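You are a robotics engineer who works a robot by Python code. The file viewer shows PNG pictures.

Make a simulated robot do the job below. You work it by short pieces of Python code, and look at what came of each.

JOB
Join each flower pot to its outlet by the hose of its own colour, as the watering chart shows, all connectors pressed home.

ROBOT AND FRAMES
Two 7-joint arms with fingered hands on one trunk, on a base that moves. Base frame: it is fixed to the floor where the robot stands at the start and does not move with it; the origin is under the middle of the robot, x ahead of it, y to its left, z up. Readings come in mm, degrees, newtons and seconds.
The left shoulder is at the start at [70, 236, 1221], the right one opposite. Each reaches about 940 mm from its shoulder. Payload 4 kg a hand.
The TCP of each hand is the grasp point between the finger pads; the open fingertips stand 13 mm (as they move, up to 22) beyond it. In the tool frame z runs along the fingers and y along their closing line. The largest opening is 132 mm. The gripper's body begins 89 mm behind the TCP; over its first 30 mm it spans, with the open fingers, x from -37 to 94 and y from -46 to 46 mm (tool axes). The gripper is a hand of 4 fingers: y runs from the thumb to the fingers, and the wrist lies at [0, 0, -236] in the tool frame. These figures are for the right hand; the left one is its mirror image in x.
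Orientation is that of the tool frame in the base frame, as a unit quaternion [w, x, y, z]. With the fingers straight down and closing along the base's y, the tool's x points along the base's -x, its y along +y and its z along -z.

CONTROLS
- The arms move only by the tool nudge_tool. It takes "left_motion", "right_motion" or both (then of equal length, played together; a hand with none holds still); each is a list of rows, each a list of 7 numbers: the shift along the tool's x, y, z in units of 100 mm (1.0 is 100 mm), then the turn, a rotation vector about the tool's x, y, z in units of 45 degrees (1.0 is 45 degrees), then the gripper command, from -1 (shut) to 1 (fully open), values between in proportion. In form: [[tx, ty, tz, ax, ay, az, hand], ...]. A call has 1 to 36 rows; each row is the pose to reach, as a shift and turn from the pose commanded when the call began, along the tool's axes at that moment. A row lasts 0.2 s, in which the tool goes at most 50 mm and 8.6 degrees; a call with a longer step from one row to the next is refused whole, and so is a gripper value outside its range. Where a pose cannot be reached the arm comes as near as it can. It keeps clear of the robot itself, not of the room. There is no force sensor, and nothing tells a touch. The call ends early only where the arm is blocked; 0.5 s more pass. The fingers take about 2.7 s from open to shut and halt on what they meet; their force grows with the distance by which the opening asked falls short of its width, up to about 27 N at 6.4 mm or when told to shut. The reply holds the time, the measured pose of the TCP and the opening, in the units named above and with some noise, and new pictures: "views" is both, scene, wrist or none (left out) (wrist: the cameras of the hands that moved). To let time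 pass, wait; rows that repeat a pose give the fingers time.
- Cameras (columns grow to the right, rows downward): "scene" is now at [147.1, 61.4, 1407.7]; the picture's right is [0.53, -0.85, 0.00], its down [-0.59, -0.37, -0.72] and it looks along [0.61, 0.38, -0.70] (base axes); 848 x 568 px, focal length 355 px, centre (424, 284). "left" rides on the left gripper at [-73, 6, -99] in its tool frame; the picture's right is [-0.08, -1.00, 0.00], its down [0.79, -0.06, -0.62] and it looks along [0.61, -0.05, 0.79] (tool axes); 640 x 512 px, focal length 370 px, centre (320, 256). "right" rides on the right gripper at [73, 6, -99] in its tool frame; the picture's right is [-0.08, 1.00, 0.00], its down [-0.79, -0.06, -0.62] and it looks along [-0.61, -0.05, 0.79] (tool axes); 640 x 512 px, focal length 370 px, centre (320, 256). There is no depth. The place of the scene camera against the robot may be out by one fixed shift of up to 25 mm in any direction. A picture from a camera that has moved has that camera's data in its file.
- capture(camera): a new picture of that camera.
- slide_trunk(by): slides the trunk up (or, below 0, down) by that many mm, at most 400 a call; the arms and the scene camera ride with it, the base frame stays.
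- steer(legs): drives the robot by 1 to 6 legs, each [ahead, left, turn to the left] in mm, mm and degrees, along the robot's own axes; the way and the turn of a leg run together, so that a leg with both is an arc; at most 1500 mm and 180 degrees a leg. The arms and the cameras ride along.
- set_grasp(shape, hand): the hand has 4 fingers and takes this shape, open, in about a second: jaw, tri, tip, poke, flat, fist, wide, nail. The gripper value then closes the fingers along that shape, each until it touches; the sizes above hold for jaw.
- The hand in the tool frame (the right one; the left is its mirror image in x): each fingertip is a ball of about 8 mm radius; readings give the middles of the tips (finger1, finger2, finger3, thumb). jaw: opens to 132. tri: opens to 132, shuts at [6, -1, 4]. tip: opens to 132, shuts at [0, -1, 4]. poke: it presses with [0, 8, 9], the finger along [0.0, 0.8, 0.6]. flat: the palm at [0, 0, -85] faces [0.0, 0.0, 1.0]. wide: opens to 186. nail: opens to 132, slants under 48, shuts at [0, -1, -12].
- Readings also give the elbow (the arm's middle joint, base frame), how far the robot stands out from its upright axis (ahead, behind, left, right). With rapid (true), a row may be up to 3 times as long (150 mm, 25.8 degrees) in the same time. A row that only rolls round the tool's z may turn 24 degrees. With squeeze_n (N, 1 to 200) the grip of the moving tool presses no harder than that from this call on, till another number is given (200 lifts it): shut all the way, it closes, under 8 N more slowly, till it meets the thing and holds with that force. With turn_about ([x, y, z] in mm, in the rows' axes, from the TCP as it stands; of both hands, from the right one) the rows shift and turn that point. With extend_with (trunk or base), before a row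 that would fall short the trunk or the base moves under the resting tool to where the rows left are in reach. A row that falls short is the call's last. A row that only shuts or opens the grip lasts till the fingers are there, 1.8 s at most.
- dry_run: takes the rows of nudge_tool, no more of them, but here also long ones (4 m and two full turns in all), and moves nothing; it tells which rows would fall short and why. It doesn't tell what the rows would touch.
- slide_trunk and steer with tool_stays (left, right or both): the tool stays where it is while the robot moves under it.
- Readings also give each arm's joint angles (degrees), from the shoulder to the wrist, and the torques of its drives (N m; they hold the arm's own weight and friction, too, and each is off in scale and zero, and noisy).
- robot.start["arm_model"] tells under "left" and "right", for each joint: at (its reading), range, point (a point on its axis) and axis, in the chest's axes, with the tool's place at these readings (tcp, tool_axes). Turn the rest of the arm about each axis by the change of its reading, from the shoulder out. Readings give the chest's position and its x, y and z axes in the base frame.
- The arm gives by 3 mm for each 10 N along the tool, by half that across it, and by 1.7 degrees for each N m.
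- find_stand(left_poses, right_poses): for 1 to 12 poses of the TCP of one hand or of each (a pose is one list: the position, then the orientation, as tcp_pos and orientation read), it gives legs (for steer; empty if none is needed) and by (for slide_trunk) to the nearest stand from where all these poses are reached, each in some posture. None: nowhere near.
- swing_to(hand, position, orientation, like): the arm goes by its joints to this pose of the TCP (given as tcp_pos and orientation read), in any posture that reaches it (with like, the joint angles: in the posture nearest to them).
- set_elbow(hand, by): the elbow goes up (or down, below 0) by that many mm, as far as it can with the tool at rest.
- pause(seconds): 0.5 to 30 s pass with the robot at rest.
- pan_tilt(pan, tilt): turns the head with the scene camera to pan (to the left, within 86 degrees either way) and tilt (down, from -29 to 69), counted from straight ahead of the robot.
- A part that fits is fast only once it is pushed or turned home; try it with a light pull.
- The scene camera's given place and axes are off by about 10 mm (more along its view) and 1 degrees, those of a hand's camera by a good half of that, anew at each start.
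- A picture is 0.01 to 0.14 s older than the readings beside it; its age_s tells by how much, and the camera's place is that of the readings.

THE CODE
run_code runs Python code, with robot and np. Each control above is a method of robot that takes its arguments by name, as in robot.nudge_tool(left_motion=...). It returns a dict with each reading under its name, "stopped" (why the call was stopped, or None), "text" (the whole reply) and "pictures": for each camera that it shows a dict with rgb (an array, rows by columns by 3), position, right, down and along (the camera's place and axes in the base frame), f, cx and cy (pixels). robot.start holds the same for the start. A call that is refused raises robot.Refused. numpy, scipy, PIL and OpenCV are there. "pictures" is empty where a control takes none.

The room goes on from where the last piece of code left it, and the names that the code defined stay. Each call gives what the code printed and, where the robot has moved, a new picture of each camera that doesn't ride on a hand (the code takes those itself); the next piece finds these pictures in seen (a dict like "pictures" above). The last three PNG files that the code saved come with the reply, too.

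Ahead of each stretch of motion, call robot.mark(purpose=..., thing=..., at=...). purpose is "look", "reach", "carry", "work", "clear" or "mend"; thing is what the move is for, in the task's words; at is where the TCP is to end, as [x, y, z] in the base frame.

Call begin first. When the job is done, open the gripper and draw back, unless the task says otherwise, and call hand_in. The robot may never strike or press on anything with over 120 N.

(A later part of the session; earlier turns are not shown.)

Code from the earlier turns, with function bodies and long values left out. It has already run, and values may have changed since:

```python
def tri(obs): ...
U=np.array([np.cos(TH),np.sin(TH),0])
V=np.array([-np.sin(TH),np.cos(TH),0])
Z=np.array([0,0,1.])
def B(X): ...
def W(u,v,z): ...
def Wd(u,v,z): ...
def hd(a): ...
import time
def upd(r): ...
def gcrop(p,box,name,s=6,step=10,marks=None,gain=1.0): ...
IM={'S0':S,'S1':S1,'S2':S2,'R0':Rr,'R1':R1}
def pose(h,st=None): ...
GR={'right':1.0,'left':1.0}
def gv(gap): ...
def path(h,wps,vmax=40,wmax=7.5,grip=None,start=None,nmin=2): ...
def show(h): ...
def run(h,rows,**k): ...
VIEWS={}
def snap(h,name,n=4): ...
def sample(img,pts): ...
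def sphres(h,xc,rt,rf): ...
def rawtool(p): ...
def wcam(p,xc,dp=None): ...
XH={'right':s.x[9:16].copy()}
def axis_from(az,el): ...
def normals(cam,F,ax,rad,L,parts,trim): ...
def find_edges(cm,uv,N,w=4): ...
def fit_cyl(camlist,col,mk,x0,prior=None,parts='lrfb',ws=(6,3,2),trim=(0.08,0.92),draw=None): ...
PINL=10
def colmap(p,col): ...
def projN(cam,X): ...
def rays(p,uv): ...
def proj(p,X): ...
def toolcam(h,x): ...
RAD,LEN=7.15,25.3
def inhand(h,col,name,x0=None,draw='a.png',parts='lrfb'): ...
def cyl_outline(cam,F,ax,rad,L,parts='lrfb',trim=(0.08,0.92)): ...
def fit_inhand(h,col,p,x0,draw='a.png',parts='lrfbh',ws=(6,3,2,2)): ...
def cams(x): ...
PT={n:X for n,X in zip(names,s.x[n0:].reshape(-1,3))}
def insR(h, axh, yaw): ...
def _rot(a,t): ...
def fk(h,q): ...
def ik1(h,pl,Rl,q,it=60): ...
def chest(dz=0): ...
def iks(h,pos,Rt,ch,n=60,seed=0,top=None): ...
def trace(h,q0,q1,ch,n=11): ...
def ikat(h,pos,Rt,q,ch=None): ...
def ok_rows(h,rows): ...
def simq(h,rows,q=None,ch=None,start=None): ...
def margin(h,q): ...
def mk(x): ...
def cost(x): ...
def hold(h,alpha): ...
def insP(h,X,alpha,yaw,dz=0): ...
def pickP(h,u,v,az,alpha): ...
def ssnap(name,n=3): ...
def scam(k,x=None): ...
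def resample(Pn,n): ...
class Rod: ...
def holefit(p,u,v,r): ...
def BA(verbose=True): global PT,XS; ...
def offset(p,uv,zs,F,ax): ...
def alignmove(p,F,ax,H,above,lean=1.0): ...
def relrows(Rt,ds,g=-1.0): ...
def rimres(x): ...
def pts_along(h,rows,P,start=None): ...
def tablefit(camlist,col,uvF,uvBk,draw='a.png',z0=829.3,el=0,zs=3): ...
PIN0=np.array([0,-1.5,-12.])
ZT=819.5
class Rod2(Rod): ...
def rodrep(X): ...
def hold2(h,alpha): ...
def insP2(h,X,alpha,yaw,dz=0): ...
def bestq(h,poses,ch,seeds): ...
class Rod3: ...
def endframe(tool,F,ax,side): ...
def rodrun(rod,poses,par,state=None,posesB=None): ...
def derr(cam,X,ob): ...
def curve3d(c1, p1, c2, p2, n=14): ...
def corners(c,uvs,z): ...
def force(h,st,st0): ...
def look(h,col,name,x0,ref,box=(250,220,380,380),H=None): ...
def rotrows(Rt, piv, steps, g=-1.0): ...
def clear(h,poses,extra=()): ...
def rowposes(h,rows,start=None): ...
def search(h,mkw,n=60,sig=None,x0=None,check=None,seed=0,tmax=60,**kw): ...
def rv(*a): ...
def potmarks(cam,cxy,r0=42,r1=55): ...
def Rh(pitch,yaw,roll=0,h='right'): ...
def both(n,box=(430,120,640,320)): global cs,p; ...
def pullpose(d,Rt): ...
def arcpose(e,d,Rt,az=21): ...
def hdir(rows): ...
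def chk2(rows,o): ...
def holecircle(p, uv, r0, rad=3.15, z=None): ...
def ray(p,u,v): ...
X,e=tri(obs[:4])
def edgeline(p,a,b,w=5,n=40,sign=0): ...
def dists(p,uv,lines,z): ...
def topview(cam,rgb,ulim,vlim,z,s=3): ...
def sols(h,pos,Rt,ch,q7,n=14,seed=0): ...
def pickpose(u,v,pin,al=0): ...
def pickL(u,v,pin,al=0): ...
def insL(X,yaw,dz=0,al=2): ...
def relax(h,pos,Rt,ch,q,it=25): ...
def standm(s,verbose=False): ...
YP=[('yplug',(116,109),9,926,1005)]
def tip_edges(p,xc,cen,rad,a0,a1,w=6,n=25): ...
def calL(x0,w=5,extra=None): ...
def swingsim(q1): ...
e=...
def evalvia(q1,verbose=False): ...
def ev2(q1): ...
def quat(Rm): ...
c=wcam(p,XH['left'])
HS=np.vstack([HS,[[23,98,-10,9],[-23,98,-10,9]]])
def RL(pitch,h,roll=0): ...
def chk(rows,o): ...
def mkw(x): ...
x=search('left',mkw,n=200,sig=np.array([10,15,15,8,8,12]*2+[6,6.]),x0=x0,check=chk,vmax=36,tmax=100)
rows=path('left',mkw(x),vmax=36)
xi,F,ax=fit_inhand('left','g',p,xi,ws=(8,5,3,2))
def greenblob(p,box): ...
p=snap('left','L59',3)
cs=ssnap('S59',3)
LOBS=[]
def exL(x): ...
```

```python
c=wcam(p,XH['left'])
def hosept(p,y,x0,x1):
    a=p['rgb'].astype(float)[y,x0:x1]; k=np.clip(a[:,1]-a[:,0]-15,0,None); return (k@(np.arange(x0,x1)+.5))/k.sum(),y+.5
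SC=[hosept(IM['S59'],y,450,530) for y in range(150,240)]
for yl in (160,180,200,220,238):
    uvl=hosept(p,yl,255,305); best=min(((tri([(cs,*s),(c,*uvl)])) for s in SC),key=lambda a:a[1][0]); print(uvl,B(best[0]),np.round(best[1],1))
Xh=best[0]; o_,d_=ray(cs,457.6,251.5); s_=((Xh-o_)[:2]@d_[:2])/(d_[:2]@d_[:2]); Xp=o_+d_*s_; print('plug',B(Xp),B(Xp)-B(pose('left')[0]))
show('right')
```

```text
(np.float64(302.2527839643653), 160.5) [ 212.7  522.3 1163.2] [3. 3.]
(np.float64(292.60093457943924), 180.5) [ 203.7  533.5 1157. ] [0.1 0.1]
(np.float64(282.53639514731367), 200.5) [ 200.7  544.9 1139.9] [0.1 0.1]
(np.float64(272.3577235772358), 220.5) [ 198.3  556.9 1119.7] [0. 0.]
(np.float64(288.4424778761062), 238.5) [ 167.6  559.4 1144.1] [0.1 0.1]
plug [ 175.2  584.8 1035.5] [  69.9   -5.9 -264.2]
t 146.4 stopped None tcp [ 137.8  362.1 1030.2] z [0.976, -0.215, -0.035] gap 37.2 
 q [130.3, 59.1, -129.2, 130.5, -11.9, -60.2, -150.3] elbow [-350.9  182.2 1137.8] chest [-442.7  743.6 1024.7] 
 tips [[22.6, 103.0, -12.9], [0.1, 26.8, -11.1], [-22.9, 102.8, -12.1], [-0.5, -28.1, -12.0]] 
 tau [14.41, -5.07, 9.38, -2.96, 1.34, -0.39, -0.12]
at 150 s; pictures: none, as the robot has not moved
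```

```python
p0,R0_=pose('left'); off=Wd(86,-8,-270); hd0=np.degrees(np.arctan2(R0_[:,2]@V,R0_[:,2]@U)); print(hd0)
for pitch,h_ in [(31,-36),(25,-45),(20,-50),(15,-55)]:
  for P_ in [(212,350,1030),(215,375,1030)]:
    tg=W(*P_)-rv(0,0,h_-hd0)@off; Rt=RL(pitch,h_); rows=path('left',[(tg,Rt)],vmax=26); o=simq('left',rows)
    print(pitch,h_,B(tg).round(),len(rows),ok_rows('left',rows)[0],round(min(margin('left',a[0]) for a in o)),o[-1][0].round(),B(o[-1][2]).round())
```

```text
-35.806107831582665
31 -36 [ 126.  358. 1300.] 11 False 0 [ 156.  -23. -132.   42.  -38.   41. -104.] [-216.  762. 1300.]
31 -36 [ 129.  383. 1300.] 11 False 0 [ 150.  -23. -115.   31.  -60.   32. -127.] [-197.  753. 1285.]
25 -45 [ 128.  372. 1300.] 11 True 13 [ 146.  -10. -102.   50.  -54.   15. -130.] [-153.  814. 1300.]
25 -45 [ 131.  397. 1300.] 10 True 14 [ 146.   -5. -100.   57.  -54.   13. -129.] [-143.  844. 1307.]
20 -50 [ 131.  379. 1300.] 11 True 14 [ 143.   -1.  -99.   62.  -47.    7. -130.] [-123.  860. 1300.]
20 -50 [ 134.  404. 1300.] 10 True 14 [ 143.    3.  -98.   67.  -47.    6. -130.] [-116.  887. 1302.]
15 -55 [ 133.  386. 1300.] 10 True 15 [ 140.    6.  -98.   71.  -40.    2. -132.] [ -98.  896. 1290.]
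15 -55 [ 136.  411. 1300.] 10 True 15 [ 140.   10.  -97.   75.  -40.    2. -133.] [ -93.  921. 1290.]
at 150 s; pictures: scene
```

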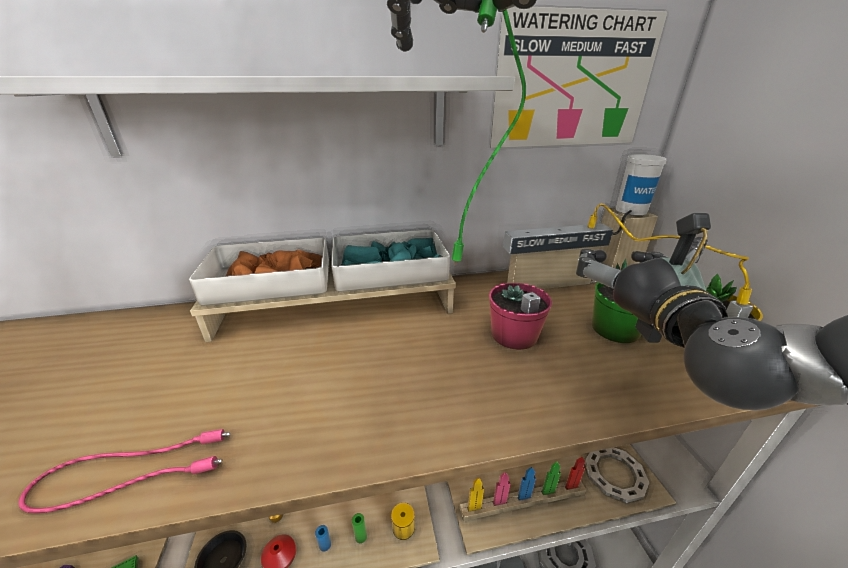

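```python
pitch,h_=23,-47; tg=W(208,352,1026)-rv(0,0,h_-hd0)@off; Rt=RL(pitch,h_); rows=path('left',[(tg,Rt)],vmax=24); print(len(rows),ok_rows('left',rows),B(tg))
robot.mark(purpose='carry',thing='hanging green connector to the right hand',at=[float(v) for v in tg])
r=run('left',rows)
p=snap('right','R60',1); p['tool']=rawtool(p); gcrop(p,(0,0,640,512),'b.png',2,step=40,gain=1.2);
```

```text
11 (True, 'every row is in reach') [ 125.2  376.5 1296. ]
t 152.5 stopped None tcp [ 127.2  376.5 1294.4] z [0.627, -0.672, -0.395] gap 6.2 
 q [146.0, -5.6, -101.3, 57.8, -50.4, 11.9, -127.0] elbow [-143.1  844.  1307.1] chest [-442.9  743.  1024.1] 
 tips [[-22.9, 77.4, 3.6], [-0.1, 10.5, -10.9], [22.7, 78.0, 4.0], [-0.1, -14.3, -11.6]] 
 tau [16.17, 9.61, 3.82, -5.94, 1.15, -0.63, 0.05]
at 152 s; pictures: scene, b.png
```

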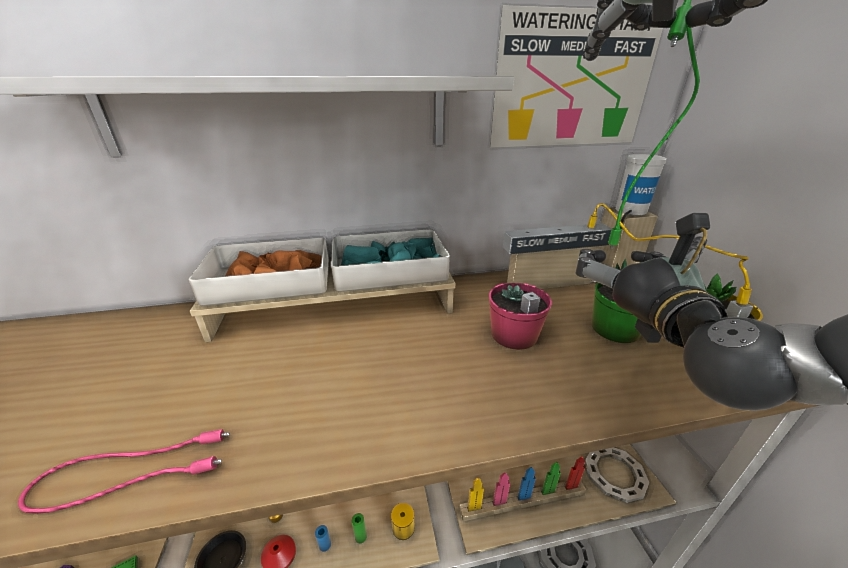

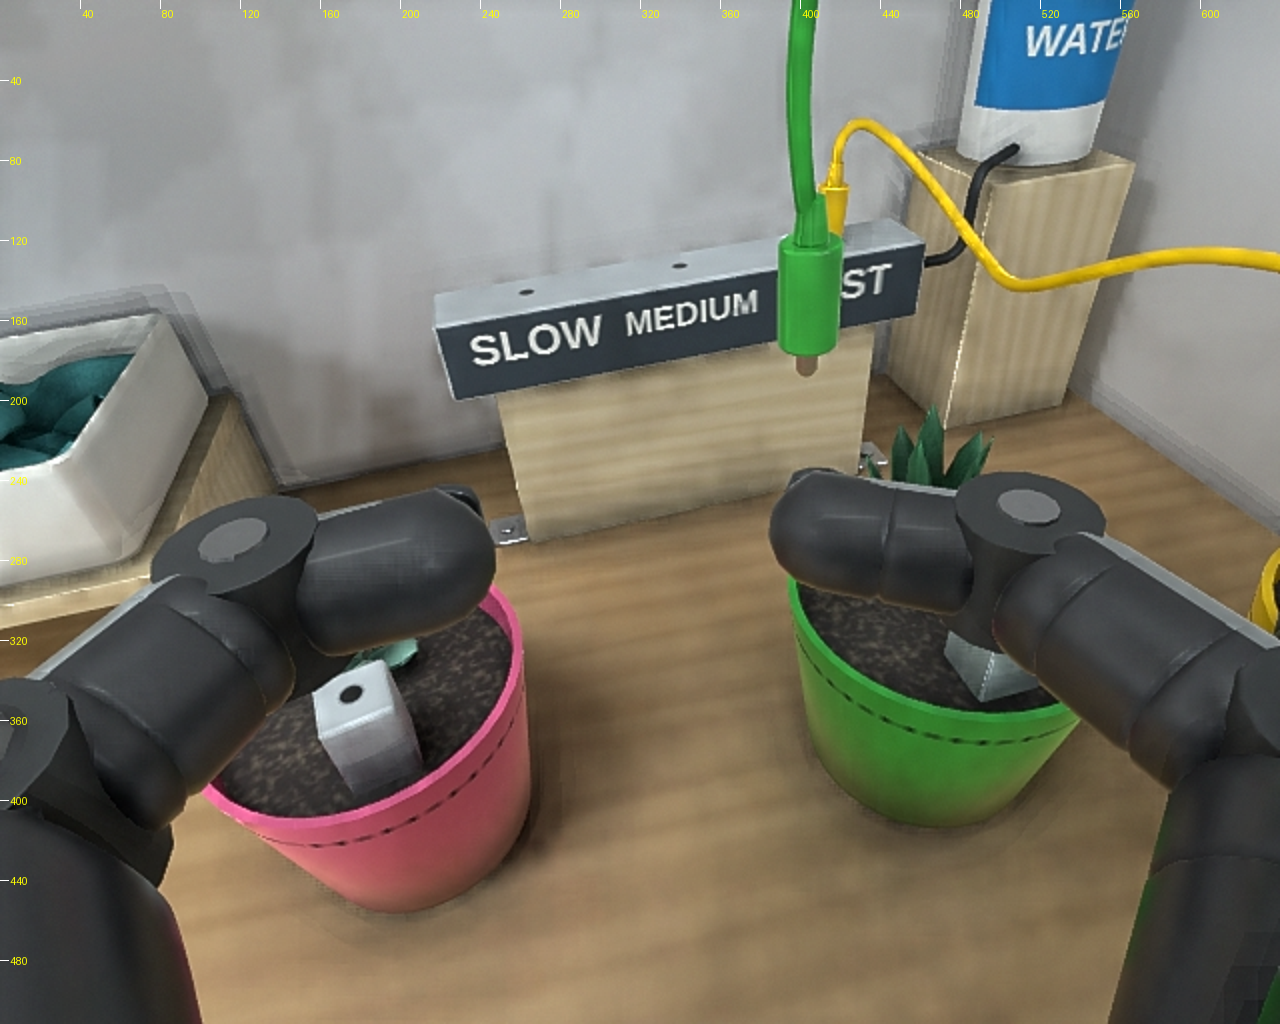

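```python
for i in range(4):
    r=robot.capture(camera='right'); print(greenblob(r['pictures']['right'],(370,125,440,185))); time.sleep(.15)
p=snap('right','R60',3); p['tool']=rawtool(p); c=wcam(p,XH['right']); cs=ssnap('S60',3)
def airfit(cams,col,X0,tilt=(0,0),draw='a.png',parts='lrfb',ws=(8,5,3,2)):
    def mk(x): a=Wd(np.tan(np.radians(x[3])),np.tan(np.radians(x[4])),-1); return W(*x[:3]),a/np.linalg.norm(a),RAD,LEN
    x,sd,e=fit_cyl(cams,col,mk,[*B(X0),*tilt],ws=ws,draw=draw,parts=parts); print('face',x.round(1).tolist(),'sd',sd.round(2).tolist(),'rms',round(e,2)); return mk(x)[:2]
X0,e=tri([(c,403.5,173),(cs,613.5,244)]); print(B(X0),e)
Fw,aw=airfit([c],'g',X0,draw='c.png'); Fw,aw=airfit([c,cs],'g',Fw,tilt=np.degrees([aw@U,aw@V]))
```

```text
code149:2: RuntimeWarning: invalid value encountered in scalar divide
  a=p['rgb'].astype(float)[box[1]:box[3],box[0]:box[2]]; k=np.clip(a[...,1]-a[...,0]-25,0,None); yy,xx=np.mgrid[box[1]:box[3],box[0]:box[2]]+.5; return round((k*xx).sum()/k.sum(),2),round((k*yy).sum()/k.sum(),2)
(np.float64(nan), np.float64(nan))
(np.float64(nan), np.float64(nan))
(np.float64(nan), np.float64(nan))
(np.float64(nan), np.float64(nan))
[ 213.3  302.3 1005.6] [0.05001550615607112, 0.05001550615607262]
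face [216.5, 300.4, 1005.6, -24.3, 12.4] sd [1.84, 0.79, 0.72, 3.82, 1.88] rms 0.88
face [258.6, 284.3, 987.9, 6.4, 5.1] sd [0.81, 0.47, 0.41, 3.55, 2.05] rms 0.85
at 156 s; pictures: c.png, a.png
```

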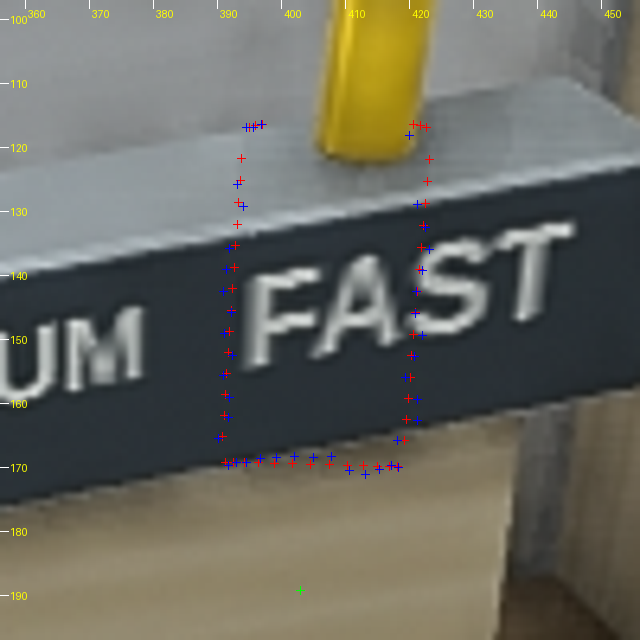

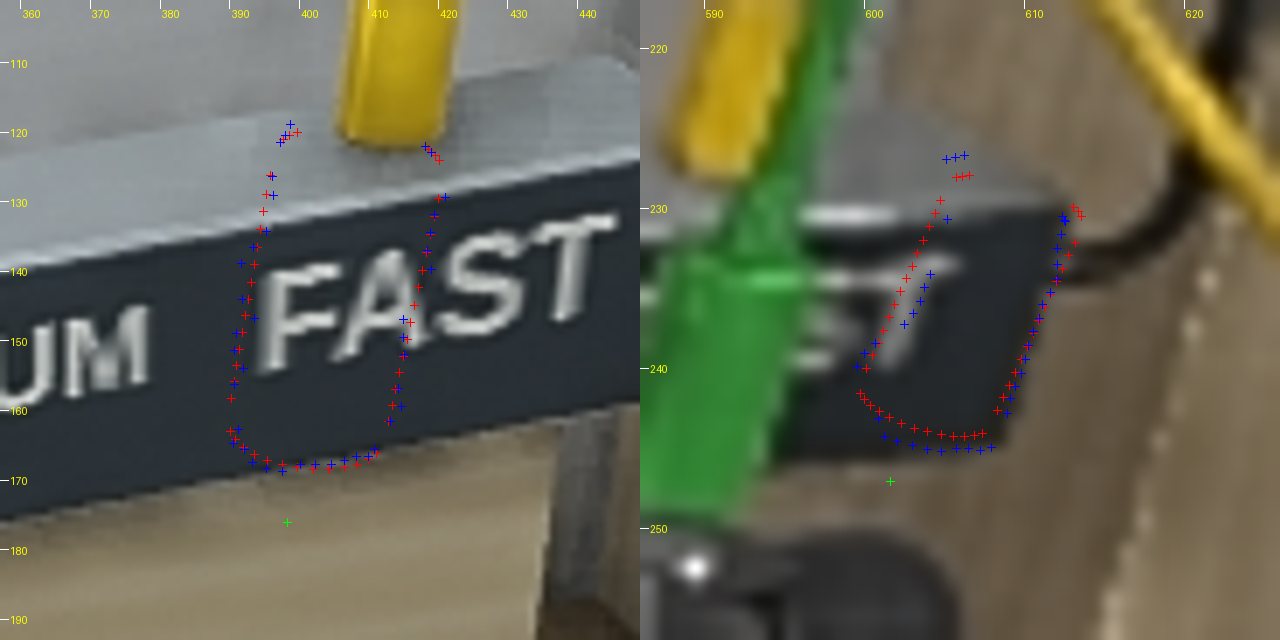

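```python
for i in range(5):
    r=robot.capture(camera='right'); print(greenblob(r['pictures']['right'],(220,60,440,230))); time.sleep(.2)
p=snap('right','R60',3); p['tool']=rawtool(p); c=wcam(p,XH['right']); cs=ssnap('S60',3)
gcrop(p,(200,60,440,260),'a.png',4); gcrop(IM['S60'],(560,200,640,280),'b.png',8);
```

```text
(np.float64(305.99), np.float64(147.86))
(np.float64(305.98), np.float64(147.85))
(np.float64(305.96), np.float64(147.88))
(np.float64(305.99), np.float64(147.86))
(np.float64(305.96), np.float64(147.88))
at 156 s; pictures: a.png, b.png
```

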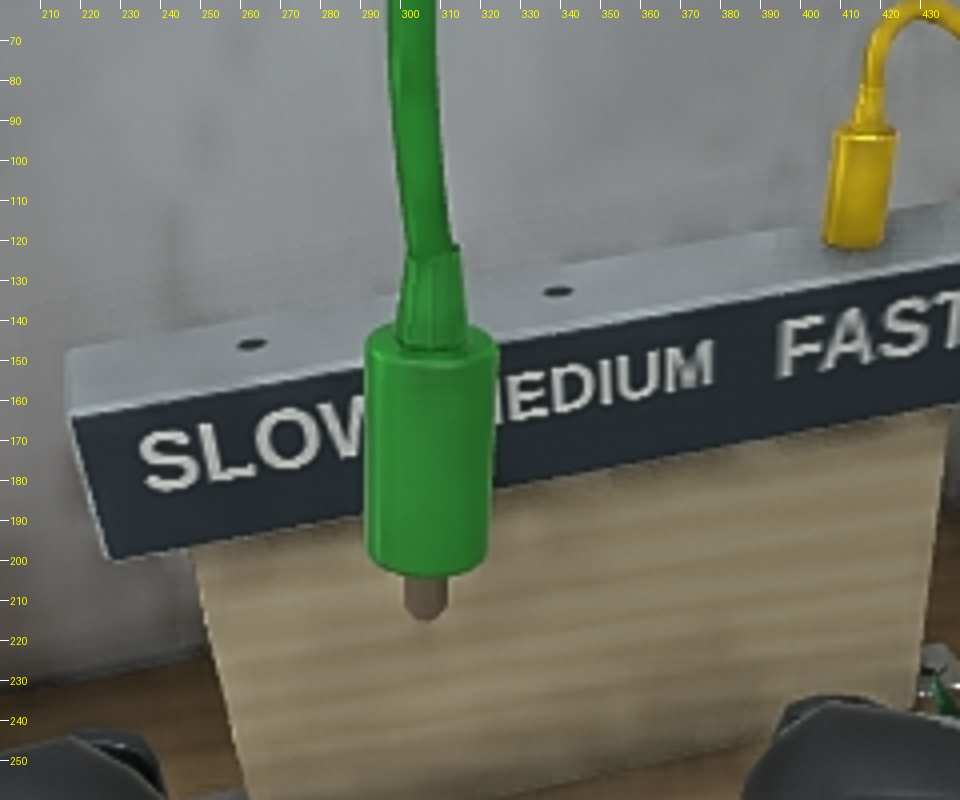

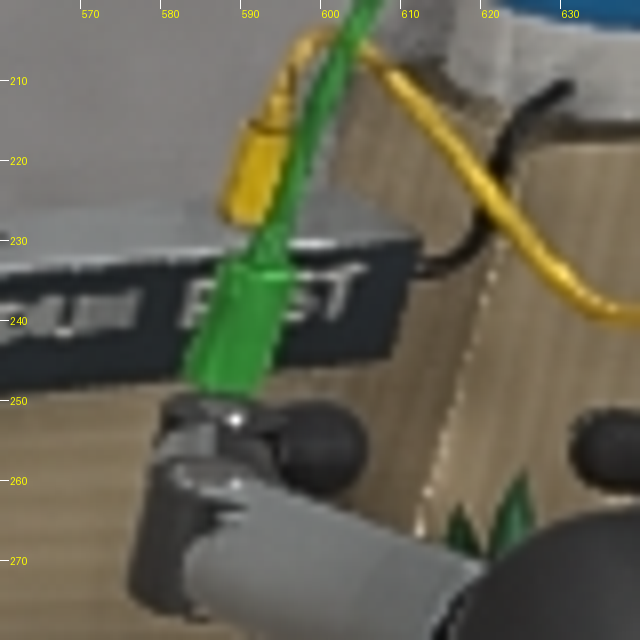

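```python
X0,e=tri([(c,307.5,145),(cs,592,233.5)]); print(B(X0),e)
Fw,aw=airfit([c],'g',X0-Z*25,tilt=(-8,0),draw='c.png'); Fw2,aw2=airfit([c,cs],'g',Fw,tilt=np.degrees([aw@U,aw@V]),ws=(3,2,2))
t,Rt=p['tool']; print(Rt.T@(Fw2-t),Rt.T@aw2)
```

```text
[ 210.2  350.2 1029.9] [0.21888204093676206, 0.21888204093679778]
face [207.6, 353.7, 1006.2, 4.6, 6.5] sd [0.45, 0.1, 0.36, 2.04, 0.51] rms 0.16
face [207.7, 353.7, 1005.6, -0.5, 7.6] sd [0.35, 0.11, 0.13, 1.51, 0.49] rms 0.26
[-21.1  -6.9  70.9] [-1.  -0.1 -0. ]
at 156 s; pictures: c.png, a.png
```

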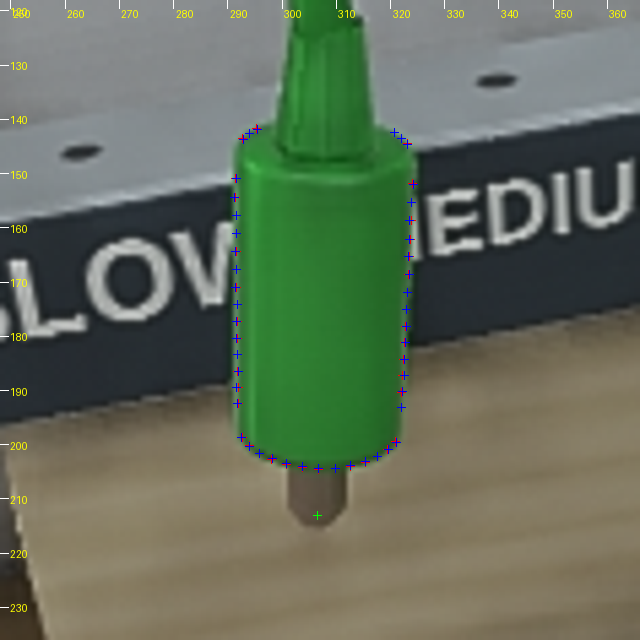

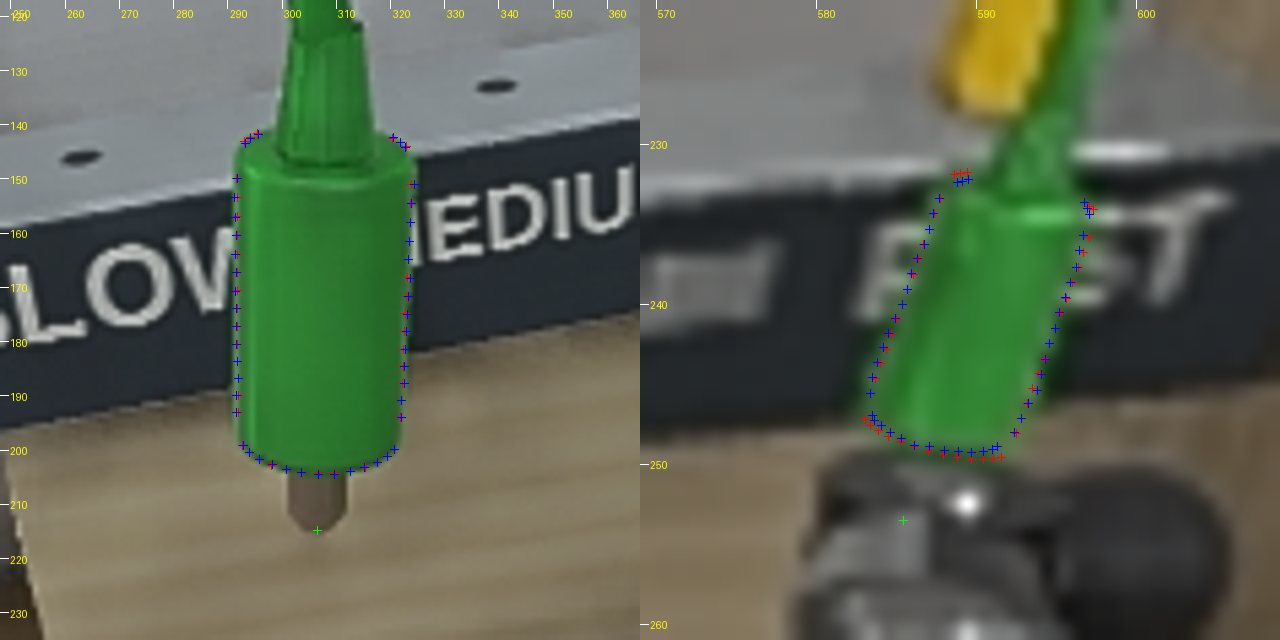

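```python
def airgrasp(Fw,aw,yaw,al=4,back=14.5,dl=3.0,h='right'):
    a=hold(h,al); b=np.array([0,0,1.])-a*a[2]; b/=np.linalg.norm(b); bw=hd(yaw)-aw*(aw@hd(yaw)); bw/=np.linalg.norm(bw)
    Rt=np.column_stack([aw,bw,np.cross(aw,bw)])@np.column_stack([a,b,np.cross(a,b)]).T
    return Fw-aw*back-Rt@(PIN0+b*dl),Rt
aw=(aw+aw2*2); aw/=np.linalg.norm(aw)
tg,Rt=airgrasp(Fw2,aw,-14); wps=[(tg-Rt[:,2]*35,Rt),(tg,Rt)]
rows=path('right',wps,vmax=20,grip=gv(30)); print(len(rows),ok_rows('right',rows),clear('right',rowposes('right',rows),YP))
robot.mark(purpose='reach',thing='hanging connector of the green hose',at=[float(v) for v in tg])
r=run('right',rows)
p=snap('right','R61',2); p['tool']=rawtool(p); gcrop(p,(200,150,440,380),'b.png',4,gain=1.3)
xr,Fr,ar=fit_inhand('right','g',p,[-14.5,-1.5,-8,4,0],parts='lrfb',ws=(12,8,5,3,2))
```

```text
7 (True, 'every row is in reach') {'gpot plant': (22, 8)}
t 158.2 stopped None tcp [ 216.4  350.3 1018.4] z [0.971, -0.227, -0.076] gap 30.2 
 q [122.7, 49.9, -124.1, 114.8, -14.1, -54.0, -139.8] elbow [-293.2  204.3 1139.9] chest [-442.7  743.1 1024.1] 
 tips [[22.0, 99.7, -10.3], [-0.2, 23.1, -10.1], [-23.5, 102.4, -13.4], [0.7, -24.9, -12.2]] 
 tau [17.83, -3.63, 10.11, -3.46, 1.32, -0.47, -0.12]
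in hand: F,alpha,beta [-12.11, -3.03, -10.44, 3.62, -0.96] sd [0.18, 0.05, 0.14, 0.62, 0.18] rms 0.2 | pinch 12.2 behind face, axis offset [0.07, -1.32, 0.79] pin tip [-22.09, -3.19, -9.81]
at 158 s; pictures: scene, b.png, a.png
```

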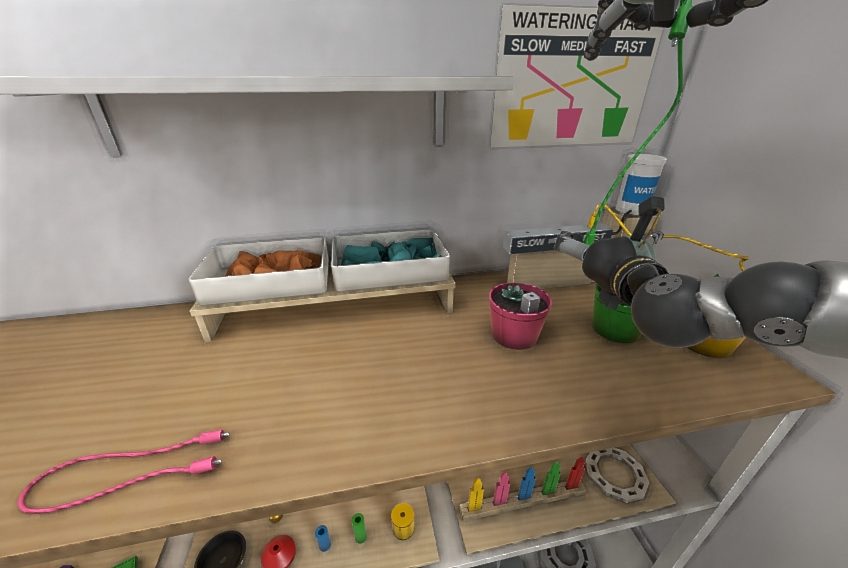

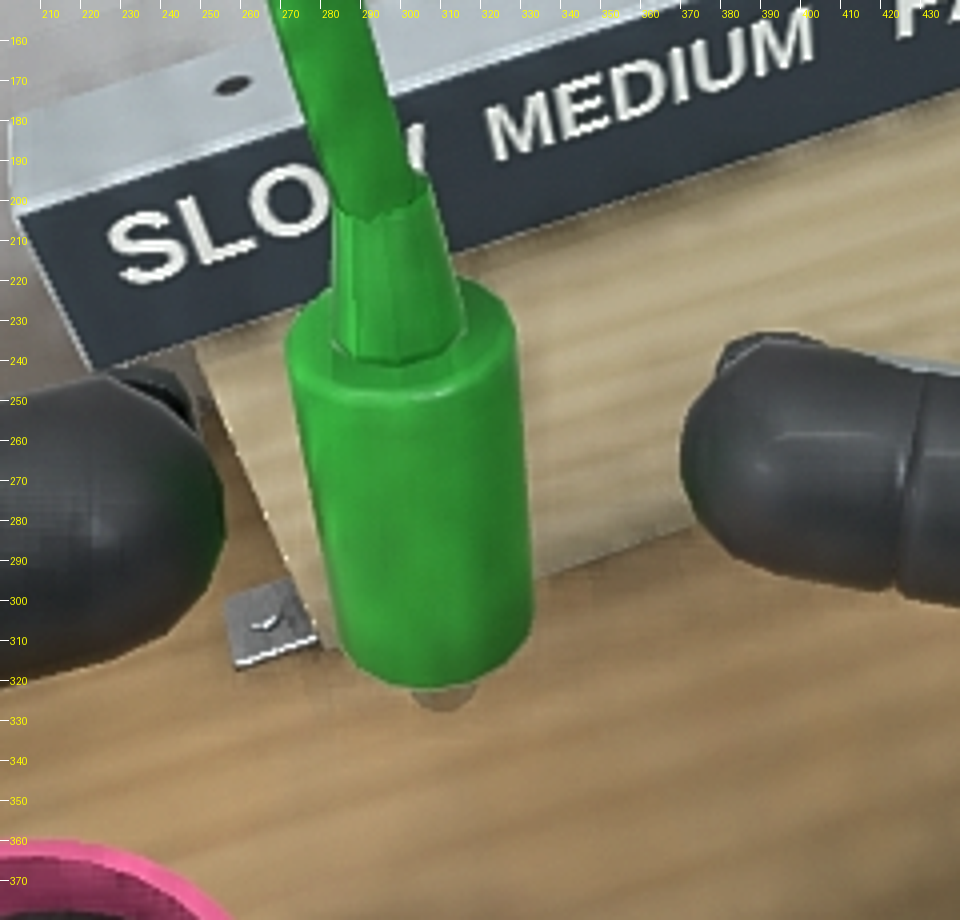

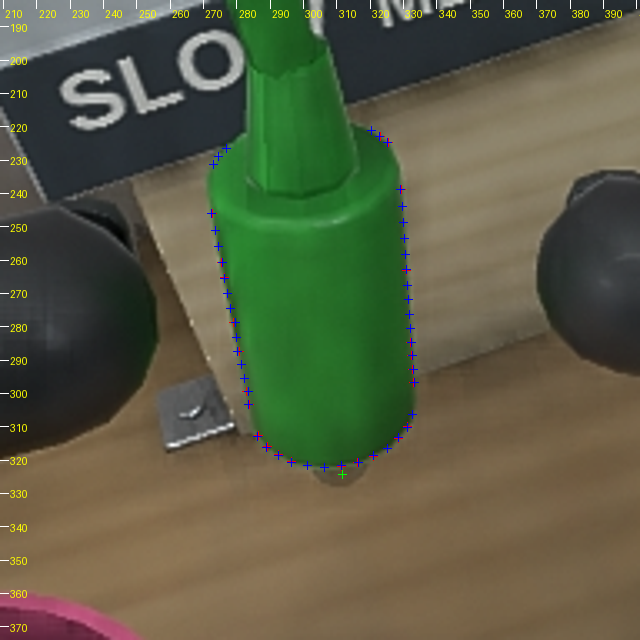

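```python
r=run('right',[[0.025,-0.012,-0.015,0,0,0,gv(23)],[0.025,-0.012,-0.015,0,0,0,-1.0]],squeeze_n=8)
p=snap('right','R62',2); p['tool']=rawtool(p); gcrop(p,(200,150,440,380),'b.png',4,gain=1.3)
xr,Fr,ar=fit_inhand('right','g',p,[-14.5,-1.5,-8.7,4,0],ws=(10,8,5,3,2))
```

```text
t 160.3 stopped None tcp [ 216.7  349.8 1020.3] z [0.971, -0.227, -0.076] gap 8.4 
 q [122.9, 49.9, -123.7, 115.0, -15.0, -53.9, -139.3] elbow [-297.1  203.7 1142.2] chest [-442.7  743.  1024.1] 
 tips [[22.7, 89.0, -1.4], [-0.3, 10.2, -11.4], [-23.3, 91.2, -3.2], [0.4, -15.5, -13.8]] 
 tau [17.6, -3.66, 10.28, -3.52, 1.35, -0.47, -0.14]
in hand: F,alpha,beta [-14.4, -2.97, -9.31, 3.19, -0.66] sd [0.29, 0.04, 0.19, 0.93, 0.17] rms 0.22 | pinch 14.5 behind face, axis offset [0.12, -1.3, 1.89] pin tip [-24.38, -3.08, -8.75]
at 160 s; pictures: scene, b.png, a.png
```

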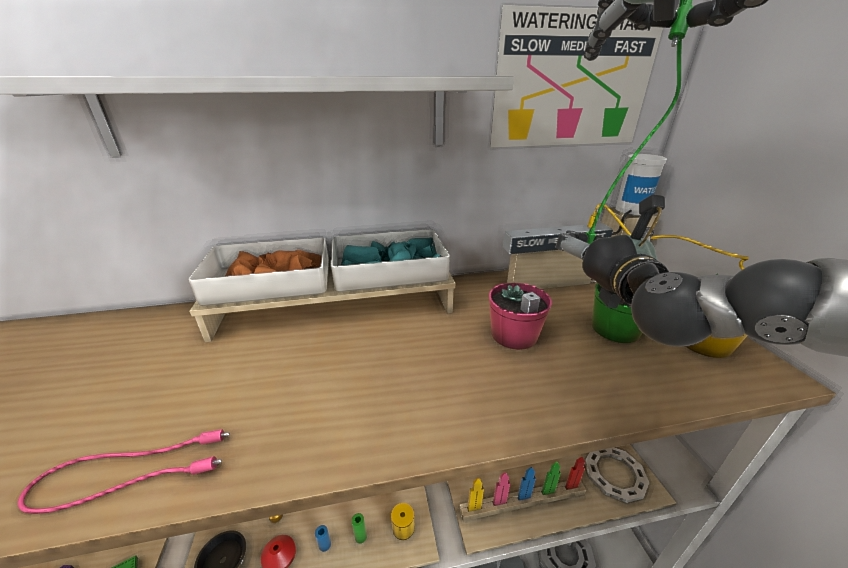

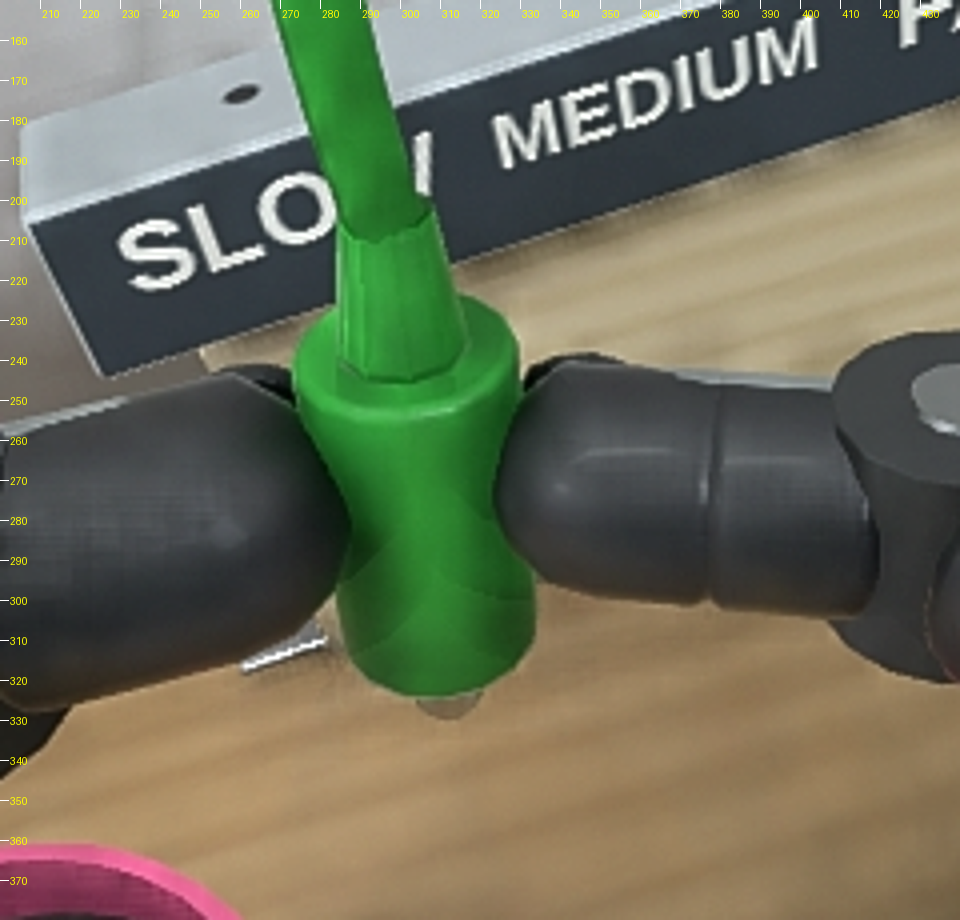

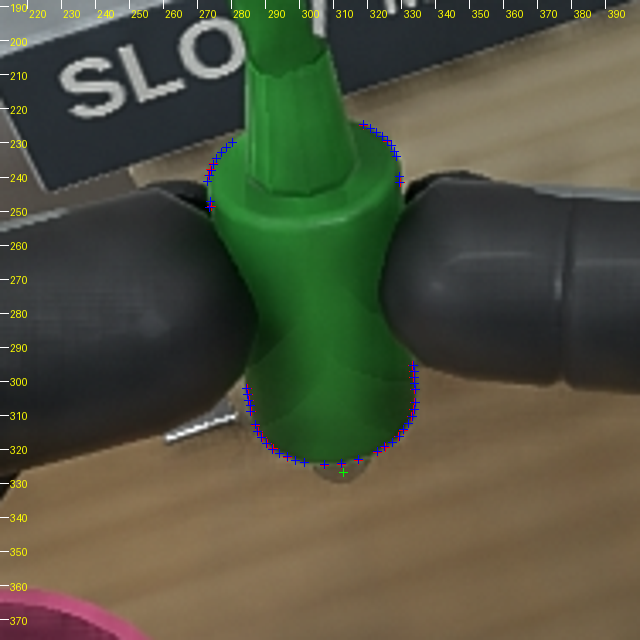

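```python
YP=[('yplug',(116,109),9,926,1005),('fastplug',(396.5,214),9,961,1015)]
Hm=PT['med']+Wd(2.7,.4,0)
for yaw in (-25,-28,-32,-36,-40):
    t_,R_=insP('right',Hm,4,yaw,-2); S_=np.array([B(t_+R_@s_[:3]) for s_ in HS]); d=np.linalg.norm(np.clip(np.maximum(np.array([378.5,173,ZT])-S_,S_-np.array([414.5,407,961.5])),0,None),axis=1)-HS[:,3]
    print(yaw,{i:round(v) for i,v in enumerate(d) if v<10},{k:v for k,v in clear('right',[(t_,R_)],YP).items() if k!='manif'})
def path2(wl,wr,gl=None,gr=None,**k):
    n=max(len(path('left',wl,**k)),len(path('right',wr,**k))); return path('left',wl,nmin=n,grip=gl,**k),path('right',wr,nmin=n,grip=gr,**k)
def run2(rl,rr,**k):
    r=upd(robot.nudge_tool(left_motion=rl,right_motion=rr,**k)); GR['left']=rl[-1][6]; GR['right']=rr[-1][6]
    if r['stopped'] or 'short' in r['text']: print(r['text'])
    show('left'); show('right'); return r
def gap2(pl_,pr_):
    SL=HS*[-1,1,1,1]; o=[]
    for (tl,Rl),(tr,Rr) in zip(pl_,pr_):
        A=tl+SL[:,:3]@Rl.T; C=tr+HS[:,:3]@Rr.T; o.append(round(float((np.linalg.norm(A[:,None]-C[None],axis=2)-SL[:,3][:,None]-HS[:,3][None]).min())))
    return o
xl,Fl,al=xi,F,ax
RM=insR('right',ar,-33); tM=Hm+Z*24-RM@(Fr+ar*PINL)
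wr=[(W(330,312,1030),insR('right',ar,-27)),(tM,RM)]; wl=[(W(180,325,1190),RL(8,-48))]
rl,rr=path2(wl,wr,vmax=30); print(len(rl),len(rr),robot.dry_run(left_motion=rl,right_motion=rr)['text'][:200])
pl_,pr_=rowposes('left',rl),rowposes('right',rr); print(gap2(pl_,pr_),clear('left',pl_,YP),clear('right',pr_,YP))
print([round(np.linalg.norm(a[0]+a[1]@(Fl-al*36)-b[0]-b[1]@(Fr-ar*36))) for a,b in zip(pl_,pr_)])
for h,rw in (('left',rl),('right',rr)): o=simq(h,rw); print(h,[round(margin(h,a[0])) for a in o],o[-1][0].round())
```

```text
-25 {0: 4, 1: 4, 3: 3, 4: 1, 5: 1, 8: -5} {'fastplug': (1, 7)}
-28 {0: 4, 1: 4, 3: 3, 4: 1, 5: 1, 6: 8, 8: -1} {'fastplug': (5, 7)}
-32 {0: 4, 1: 5, 3: 3, 4: 1, 5: 1, 6: 4, 8: 4} {'ppot sock': (20, 18), 'ppot plant': (24, 18), 'fastplug': (11, 7)}
-36 {0: 4, 1: 7, 3: 3, 4: 2, 5: 1, 6: 1, 8: 9} {'ppot sock': (17, 18), 'ppot plant': (19, 18), 'fastplug': (16, 7)}
-40 {0: 4, 1: 8, 3: 3, 4: 3, 5: 1, 6: -2} {'ppot sock': (17, 18), 'ppot plant': (17, 18), 'fastplug': (21, 7)}
9 9 every row is in reach
left fingertips at the last pose, as now bent (base frame): [[806.0, 121.0, 1214.0], [758.0, 70.0, 1193.0], [801.0, 124.0, 1168.0], [746.0, 49.0, 1193.0]]
right fingertips at the
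[158, 138, 116, 99, 86, 82, 86, 92, 94] {} {'gpot plant': (22, 8), 'manif': (20, 8), 'fastplug': (17, 8)}
[285, 276, 269, 266, 266, 270, 278, 286, 289]
left [18, 19, 20, 20, 21, 21, 20, 20, 20] [ 132.   -3. -108.   72.  -29.  -19. -126.]
right [24, 26, 27, 28, 29, 29, 29, 29, 29] [ 105.   16. -118.   55.  -25.  -46. -137.]
at 160 s; pictures: scene
```

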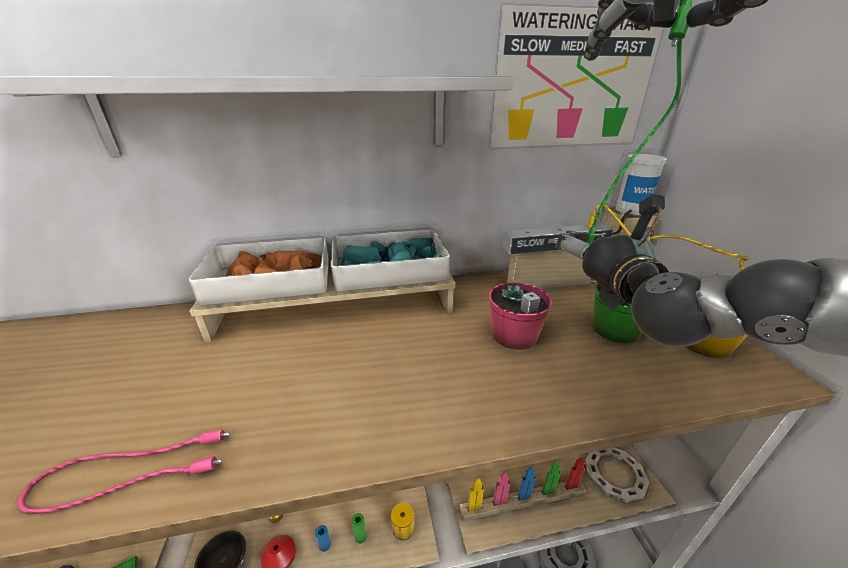

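```python
robot.mark(purpose='carry',thing='green connector to the MEDIUM outlet',at=[float(v) for v in tM])
r=run2(rl,rr,squeeze_n=17)
p=snap('right','R63',3); p['tool']=rawtool(p); c=wcam(p,XH['right']); gcrop(p,(0,0,640,512),'b.png',2,step=40,gain=1.2,marks=[tuple(proj(c,Hm))])
xr,Fr,ar=fit_inhand('right','g',p,xr,ws=(8,5,3,2)); print(proj(c,Hm))
```

```text
t 162.6 stopped None tcp [ 182.1  324.6 1190. ] z [0.666, -0.733, -0.137] gap 5.4 
 q [132.1, -3.5, -108.0, 72.3, -29.5, -19.0, -126.0] elbow [ -79.   837.  1248.1] chest [-440.8  742.9 1024.6] 
 tips [[-22.9, 77.4, 3.6], [-0.1, 10.5, -10.9], [22.7, 78.0, 4.0], [-0.1, -14.3, -11.6]] 
 tau [19.53, 8.17, 5.64, -6.24, 1.16, -0.57, -0.05]
t 162.6 stopped None tcp [ 403.1  285.1 1008.3] z [0.835, -0.547, -0.058] gap 6.0 
 q [106.3, 16.8, -118.5, 57.0, -26.2, -47.2, -136.2] elbow [-136.5  343.5 1105. ] chest [-440.8  742.9 1024.6] 
 tips [[23.3, 83.2, 2.2], [-0.3, 10.2, -11.4], [-23.4, 78.1, 3.6], [-0.2, -15.7, -13.4]] 
 tau [25.84, 0.1, 7.1, -5.02, 1.34, -0.53, -0.15]
in hand: F,alpha,beta [-14.34, -2.62, -8.5, 3.72, -0.92] sd [0.27, 0.04, 0.18, 0.84, 0.15] rms 0.21 | pinch 14.6 behind face, axis offset [0.18, -0.89, 2.56] pin tip [-24.32, -2.78, -7.85]
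[322.2 364.7]
at 163 s; pictures: scene, b.png, a.png
```

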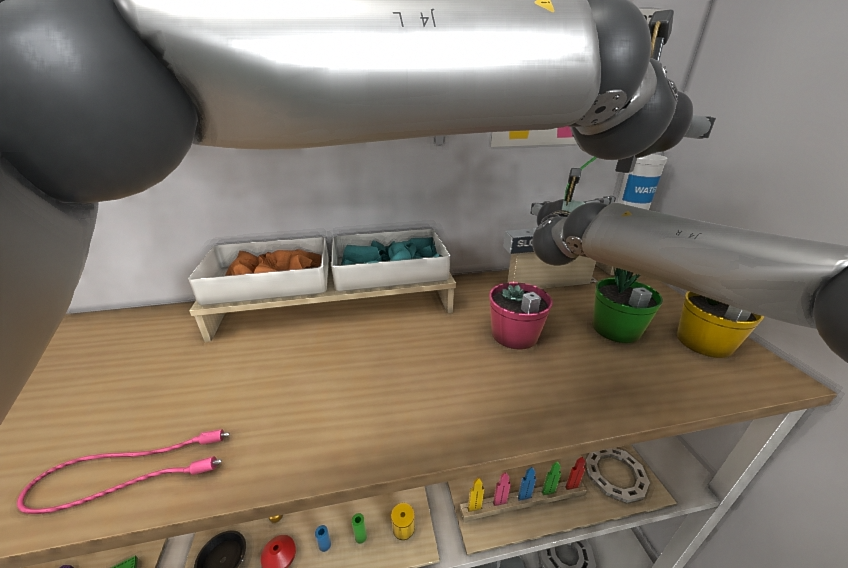

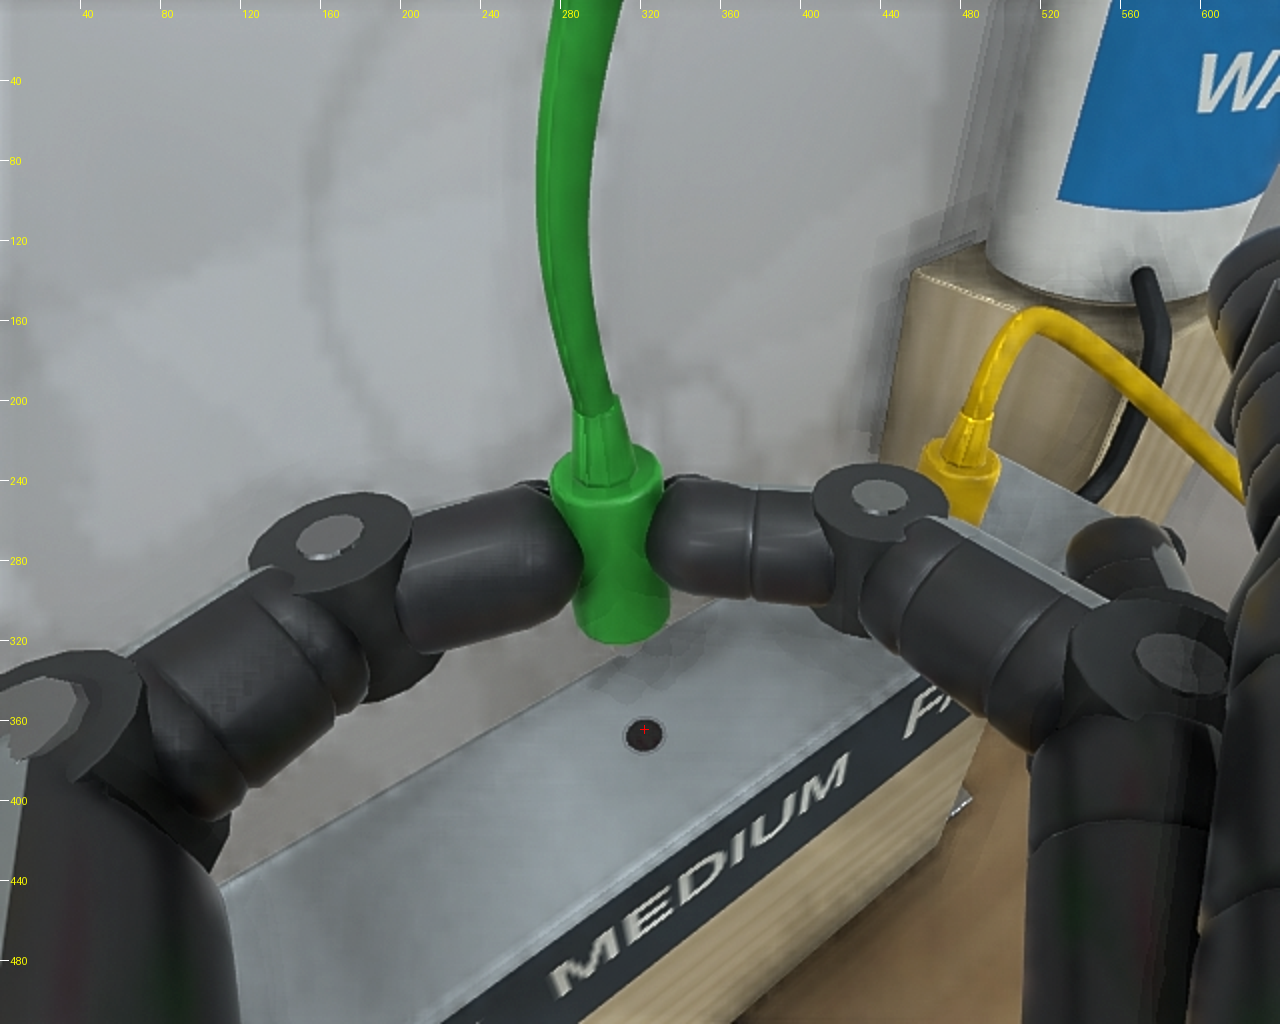

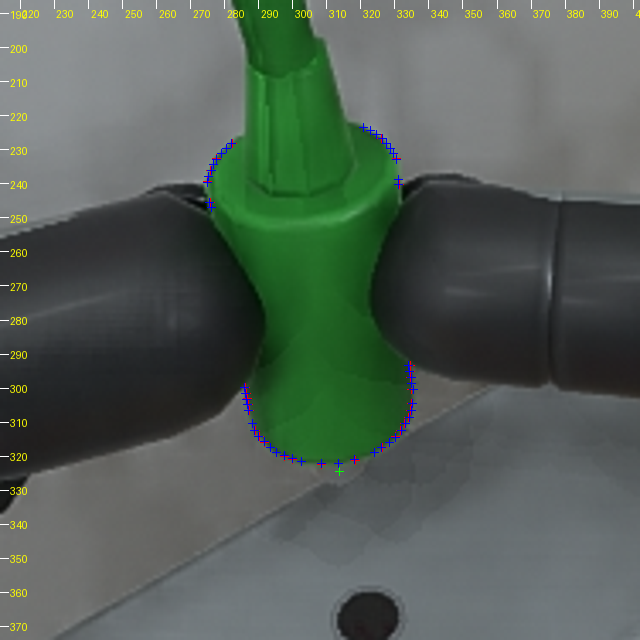

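```python
Hh=holefit(p,322,367.5,14); holecircle(p,Hh,np.sqrt(Hh[2]/np.pi),z=961.3); H,tip=offset(p,Hh[:2],961.3,Fr,ar)
t,Rt=p['tool']; d=H+Z*2.5-tip
robot.mark(purpose='carry',thing='green connector to the MEDIUM outlet',at=[float(v) for v in t+d])
r=run('right',relrows(Rt,[d*.22,d*.58,d*.88,d]))
p,xr,Fr,ar=look('right','g','R64',xr,'R63',H=H); c=wcam(p,XH['right']); print(proj(c,H))
```

```text
n 48 rms 0.064 radius at z 3.262 [395.5 291.  961.3] | free depth [393.3 292.2 965.3]
hole [395.5 291.  961.3] | hole-tip fwd -0.80 left -1.11 down 23.37 | pin lean fwd 0.4 left 0.3 deg
t 163.8 stopped None tcp [400.6 282.4 988.4] z [0.835, -0.547, -0.057] gap 6.0 
 q [105.1, 17.1, -119.8, 57.8, -24.6, -48.2, -135.6] elbow [-135.6  342.2 1099.3] chest [-440.7  742.8 1024.6] 
 tips [[23.3, 78.3, 3.7], [-0.3, 10.2, -11.4], [-23.1, 77.0, 4.3], [-0.2, -15.7, -13.4]] 
 tau [25.85, 0.98, 7.26, -4.86, 1.17, -0.65, -0.08]
in hand: F,alpha,beta [-14.05, -2.67, -8.72, 4.35, -0.98] sd [0.28, 0.05, 0.19, 0.85, 0.17] rms 0.28 | pinch 14.3 behind face, axis offset [0.18, -0.92, 2.2] pin tip [-24.02, -2.84, -7.96]
force fwd 1.5 left 0.9 up -0.0 | lean fwd 1.1 left 0.4 | face above top 13.4, fwd -0.1 left -1.8
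[309.2 331.5]
at 164 s; pictures: scene, b.png, a.png
```

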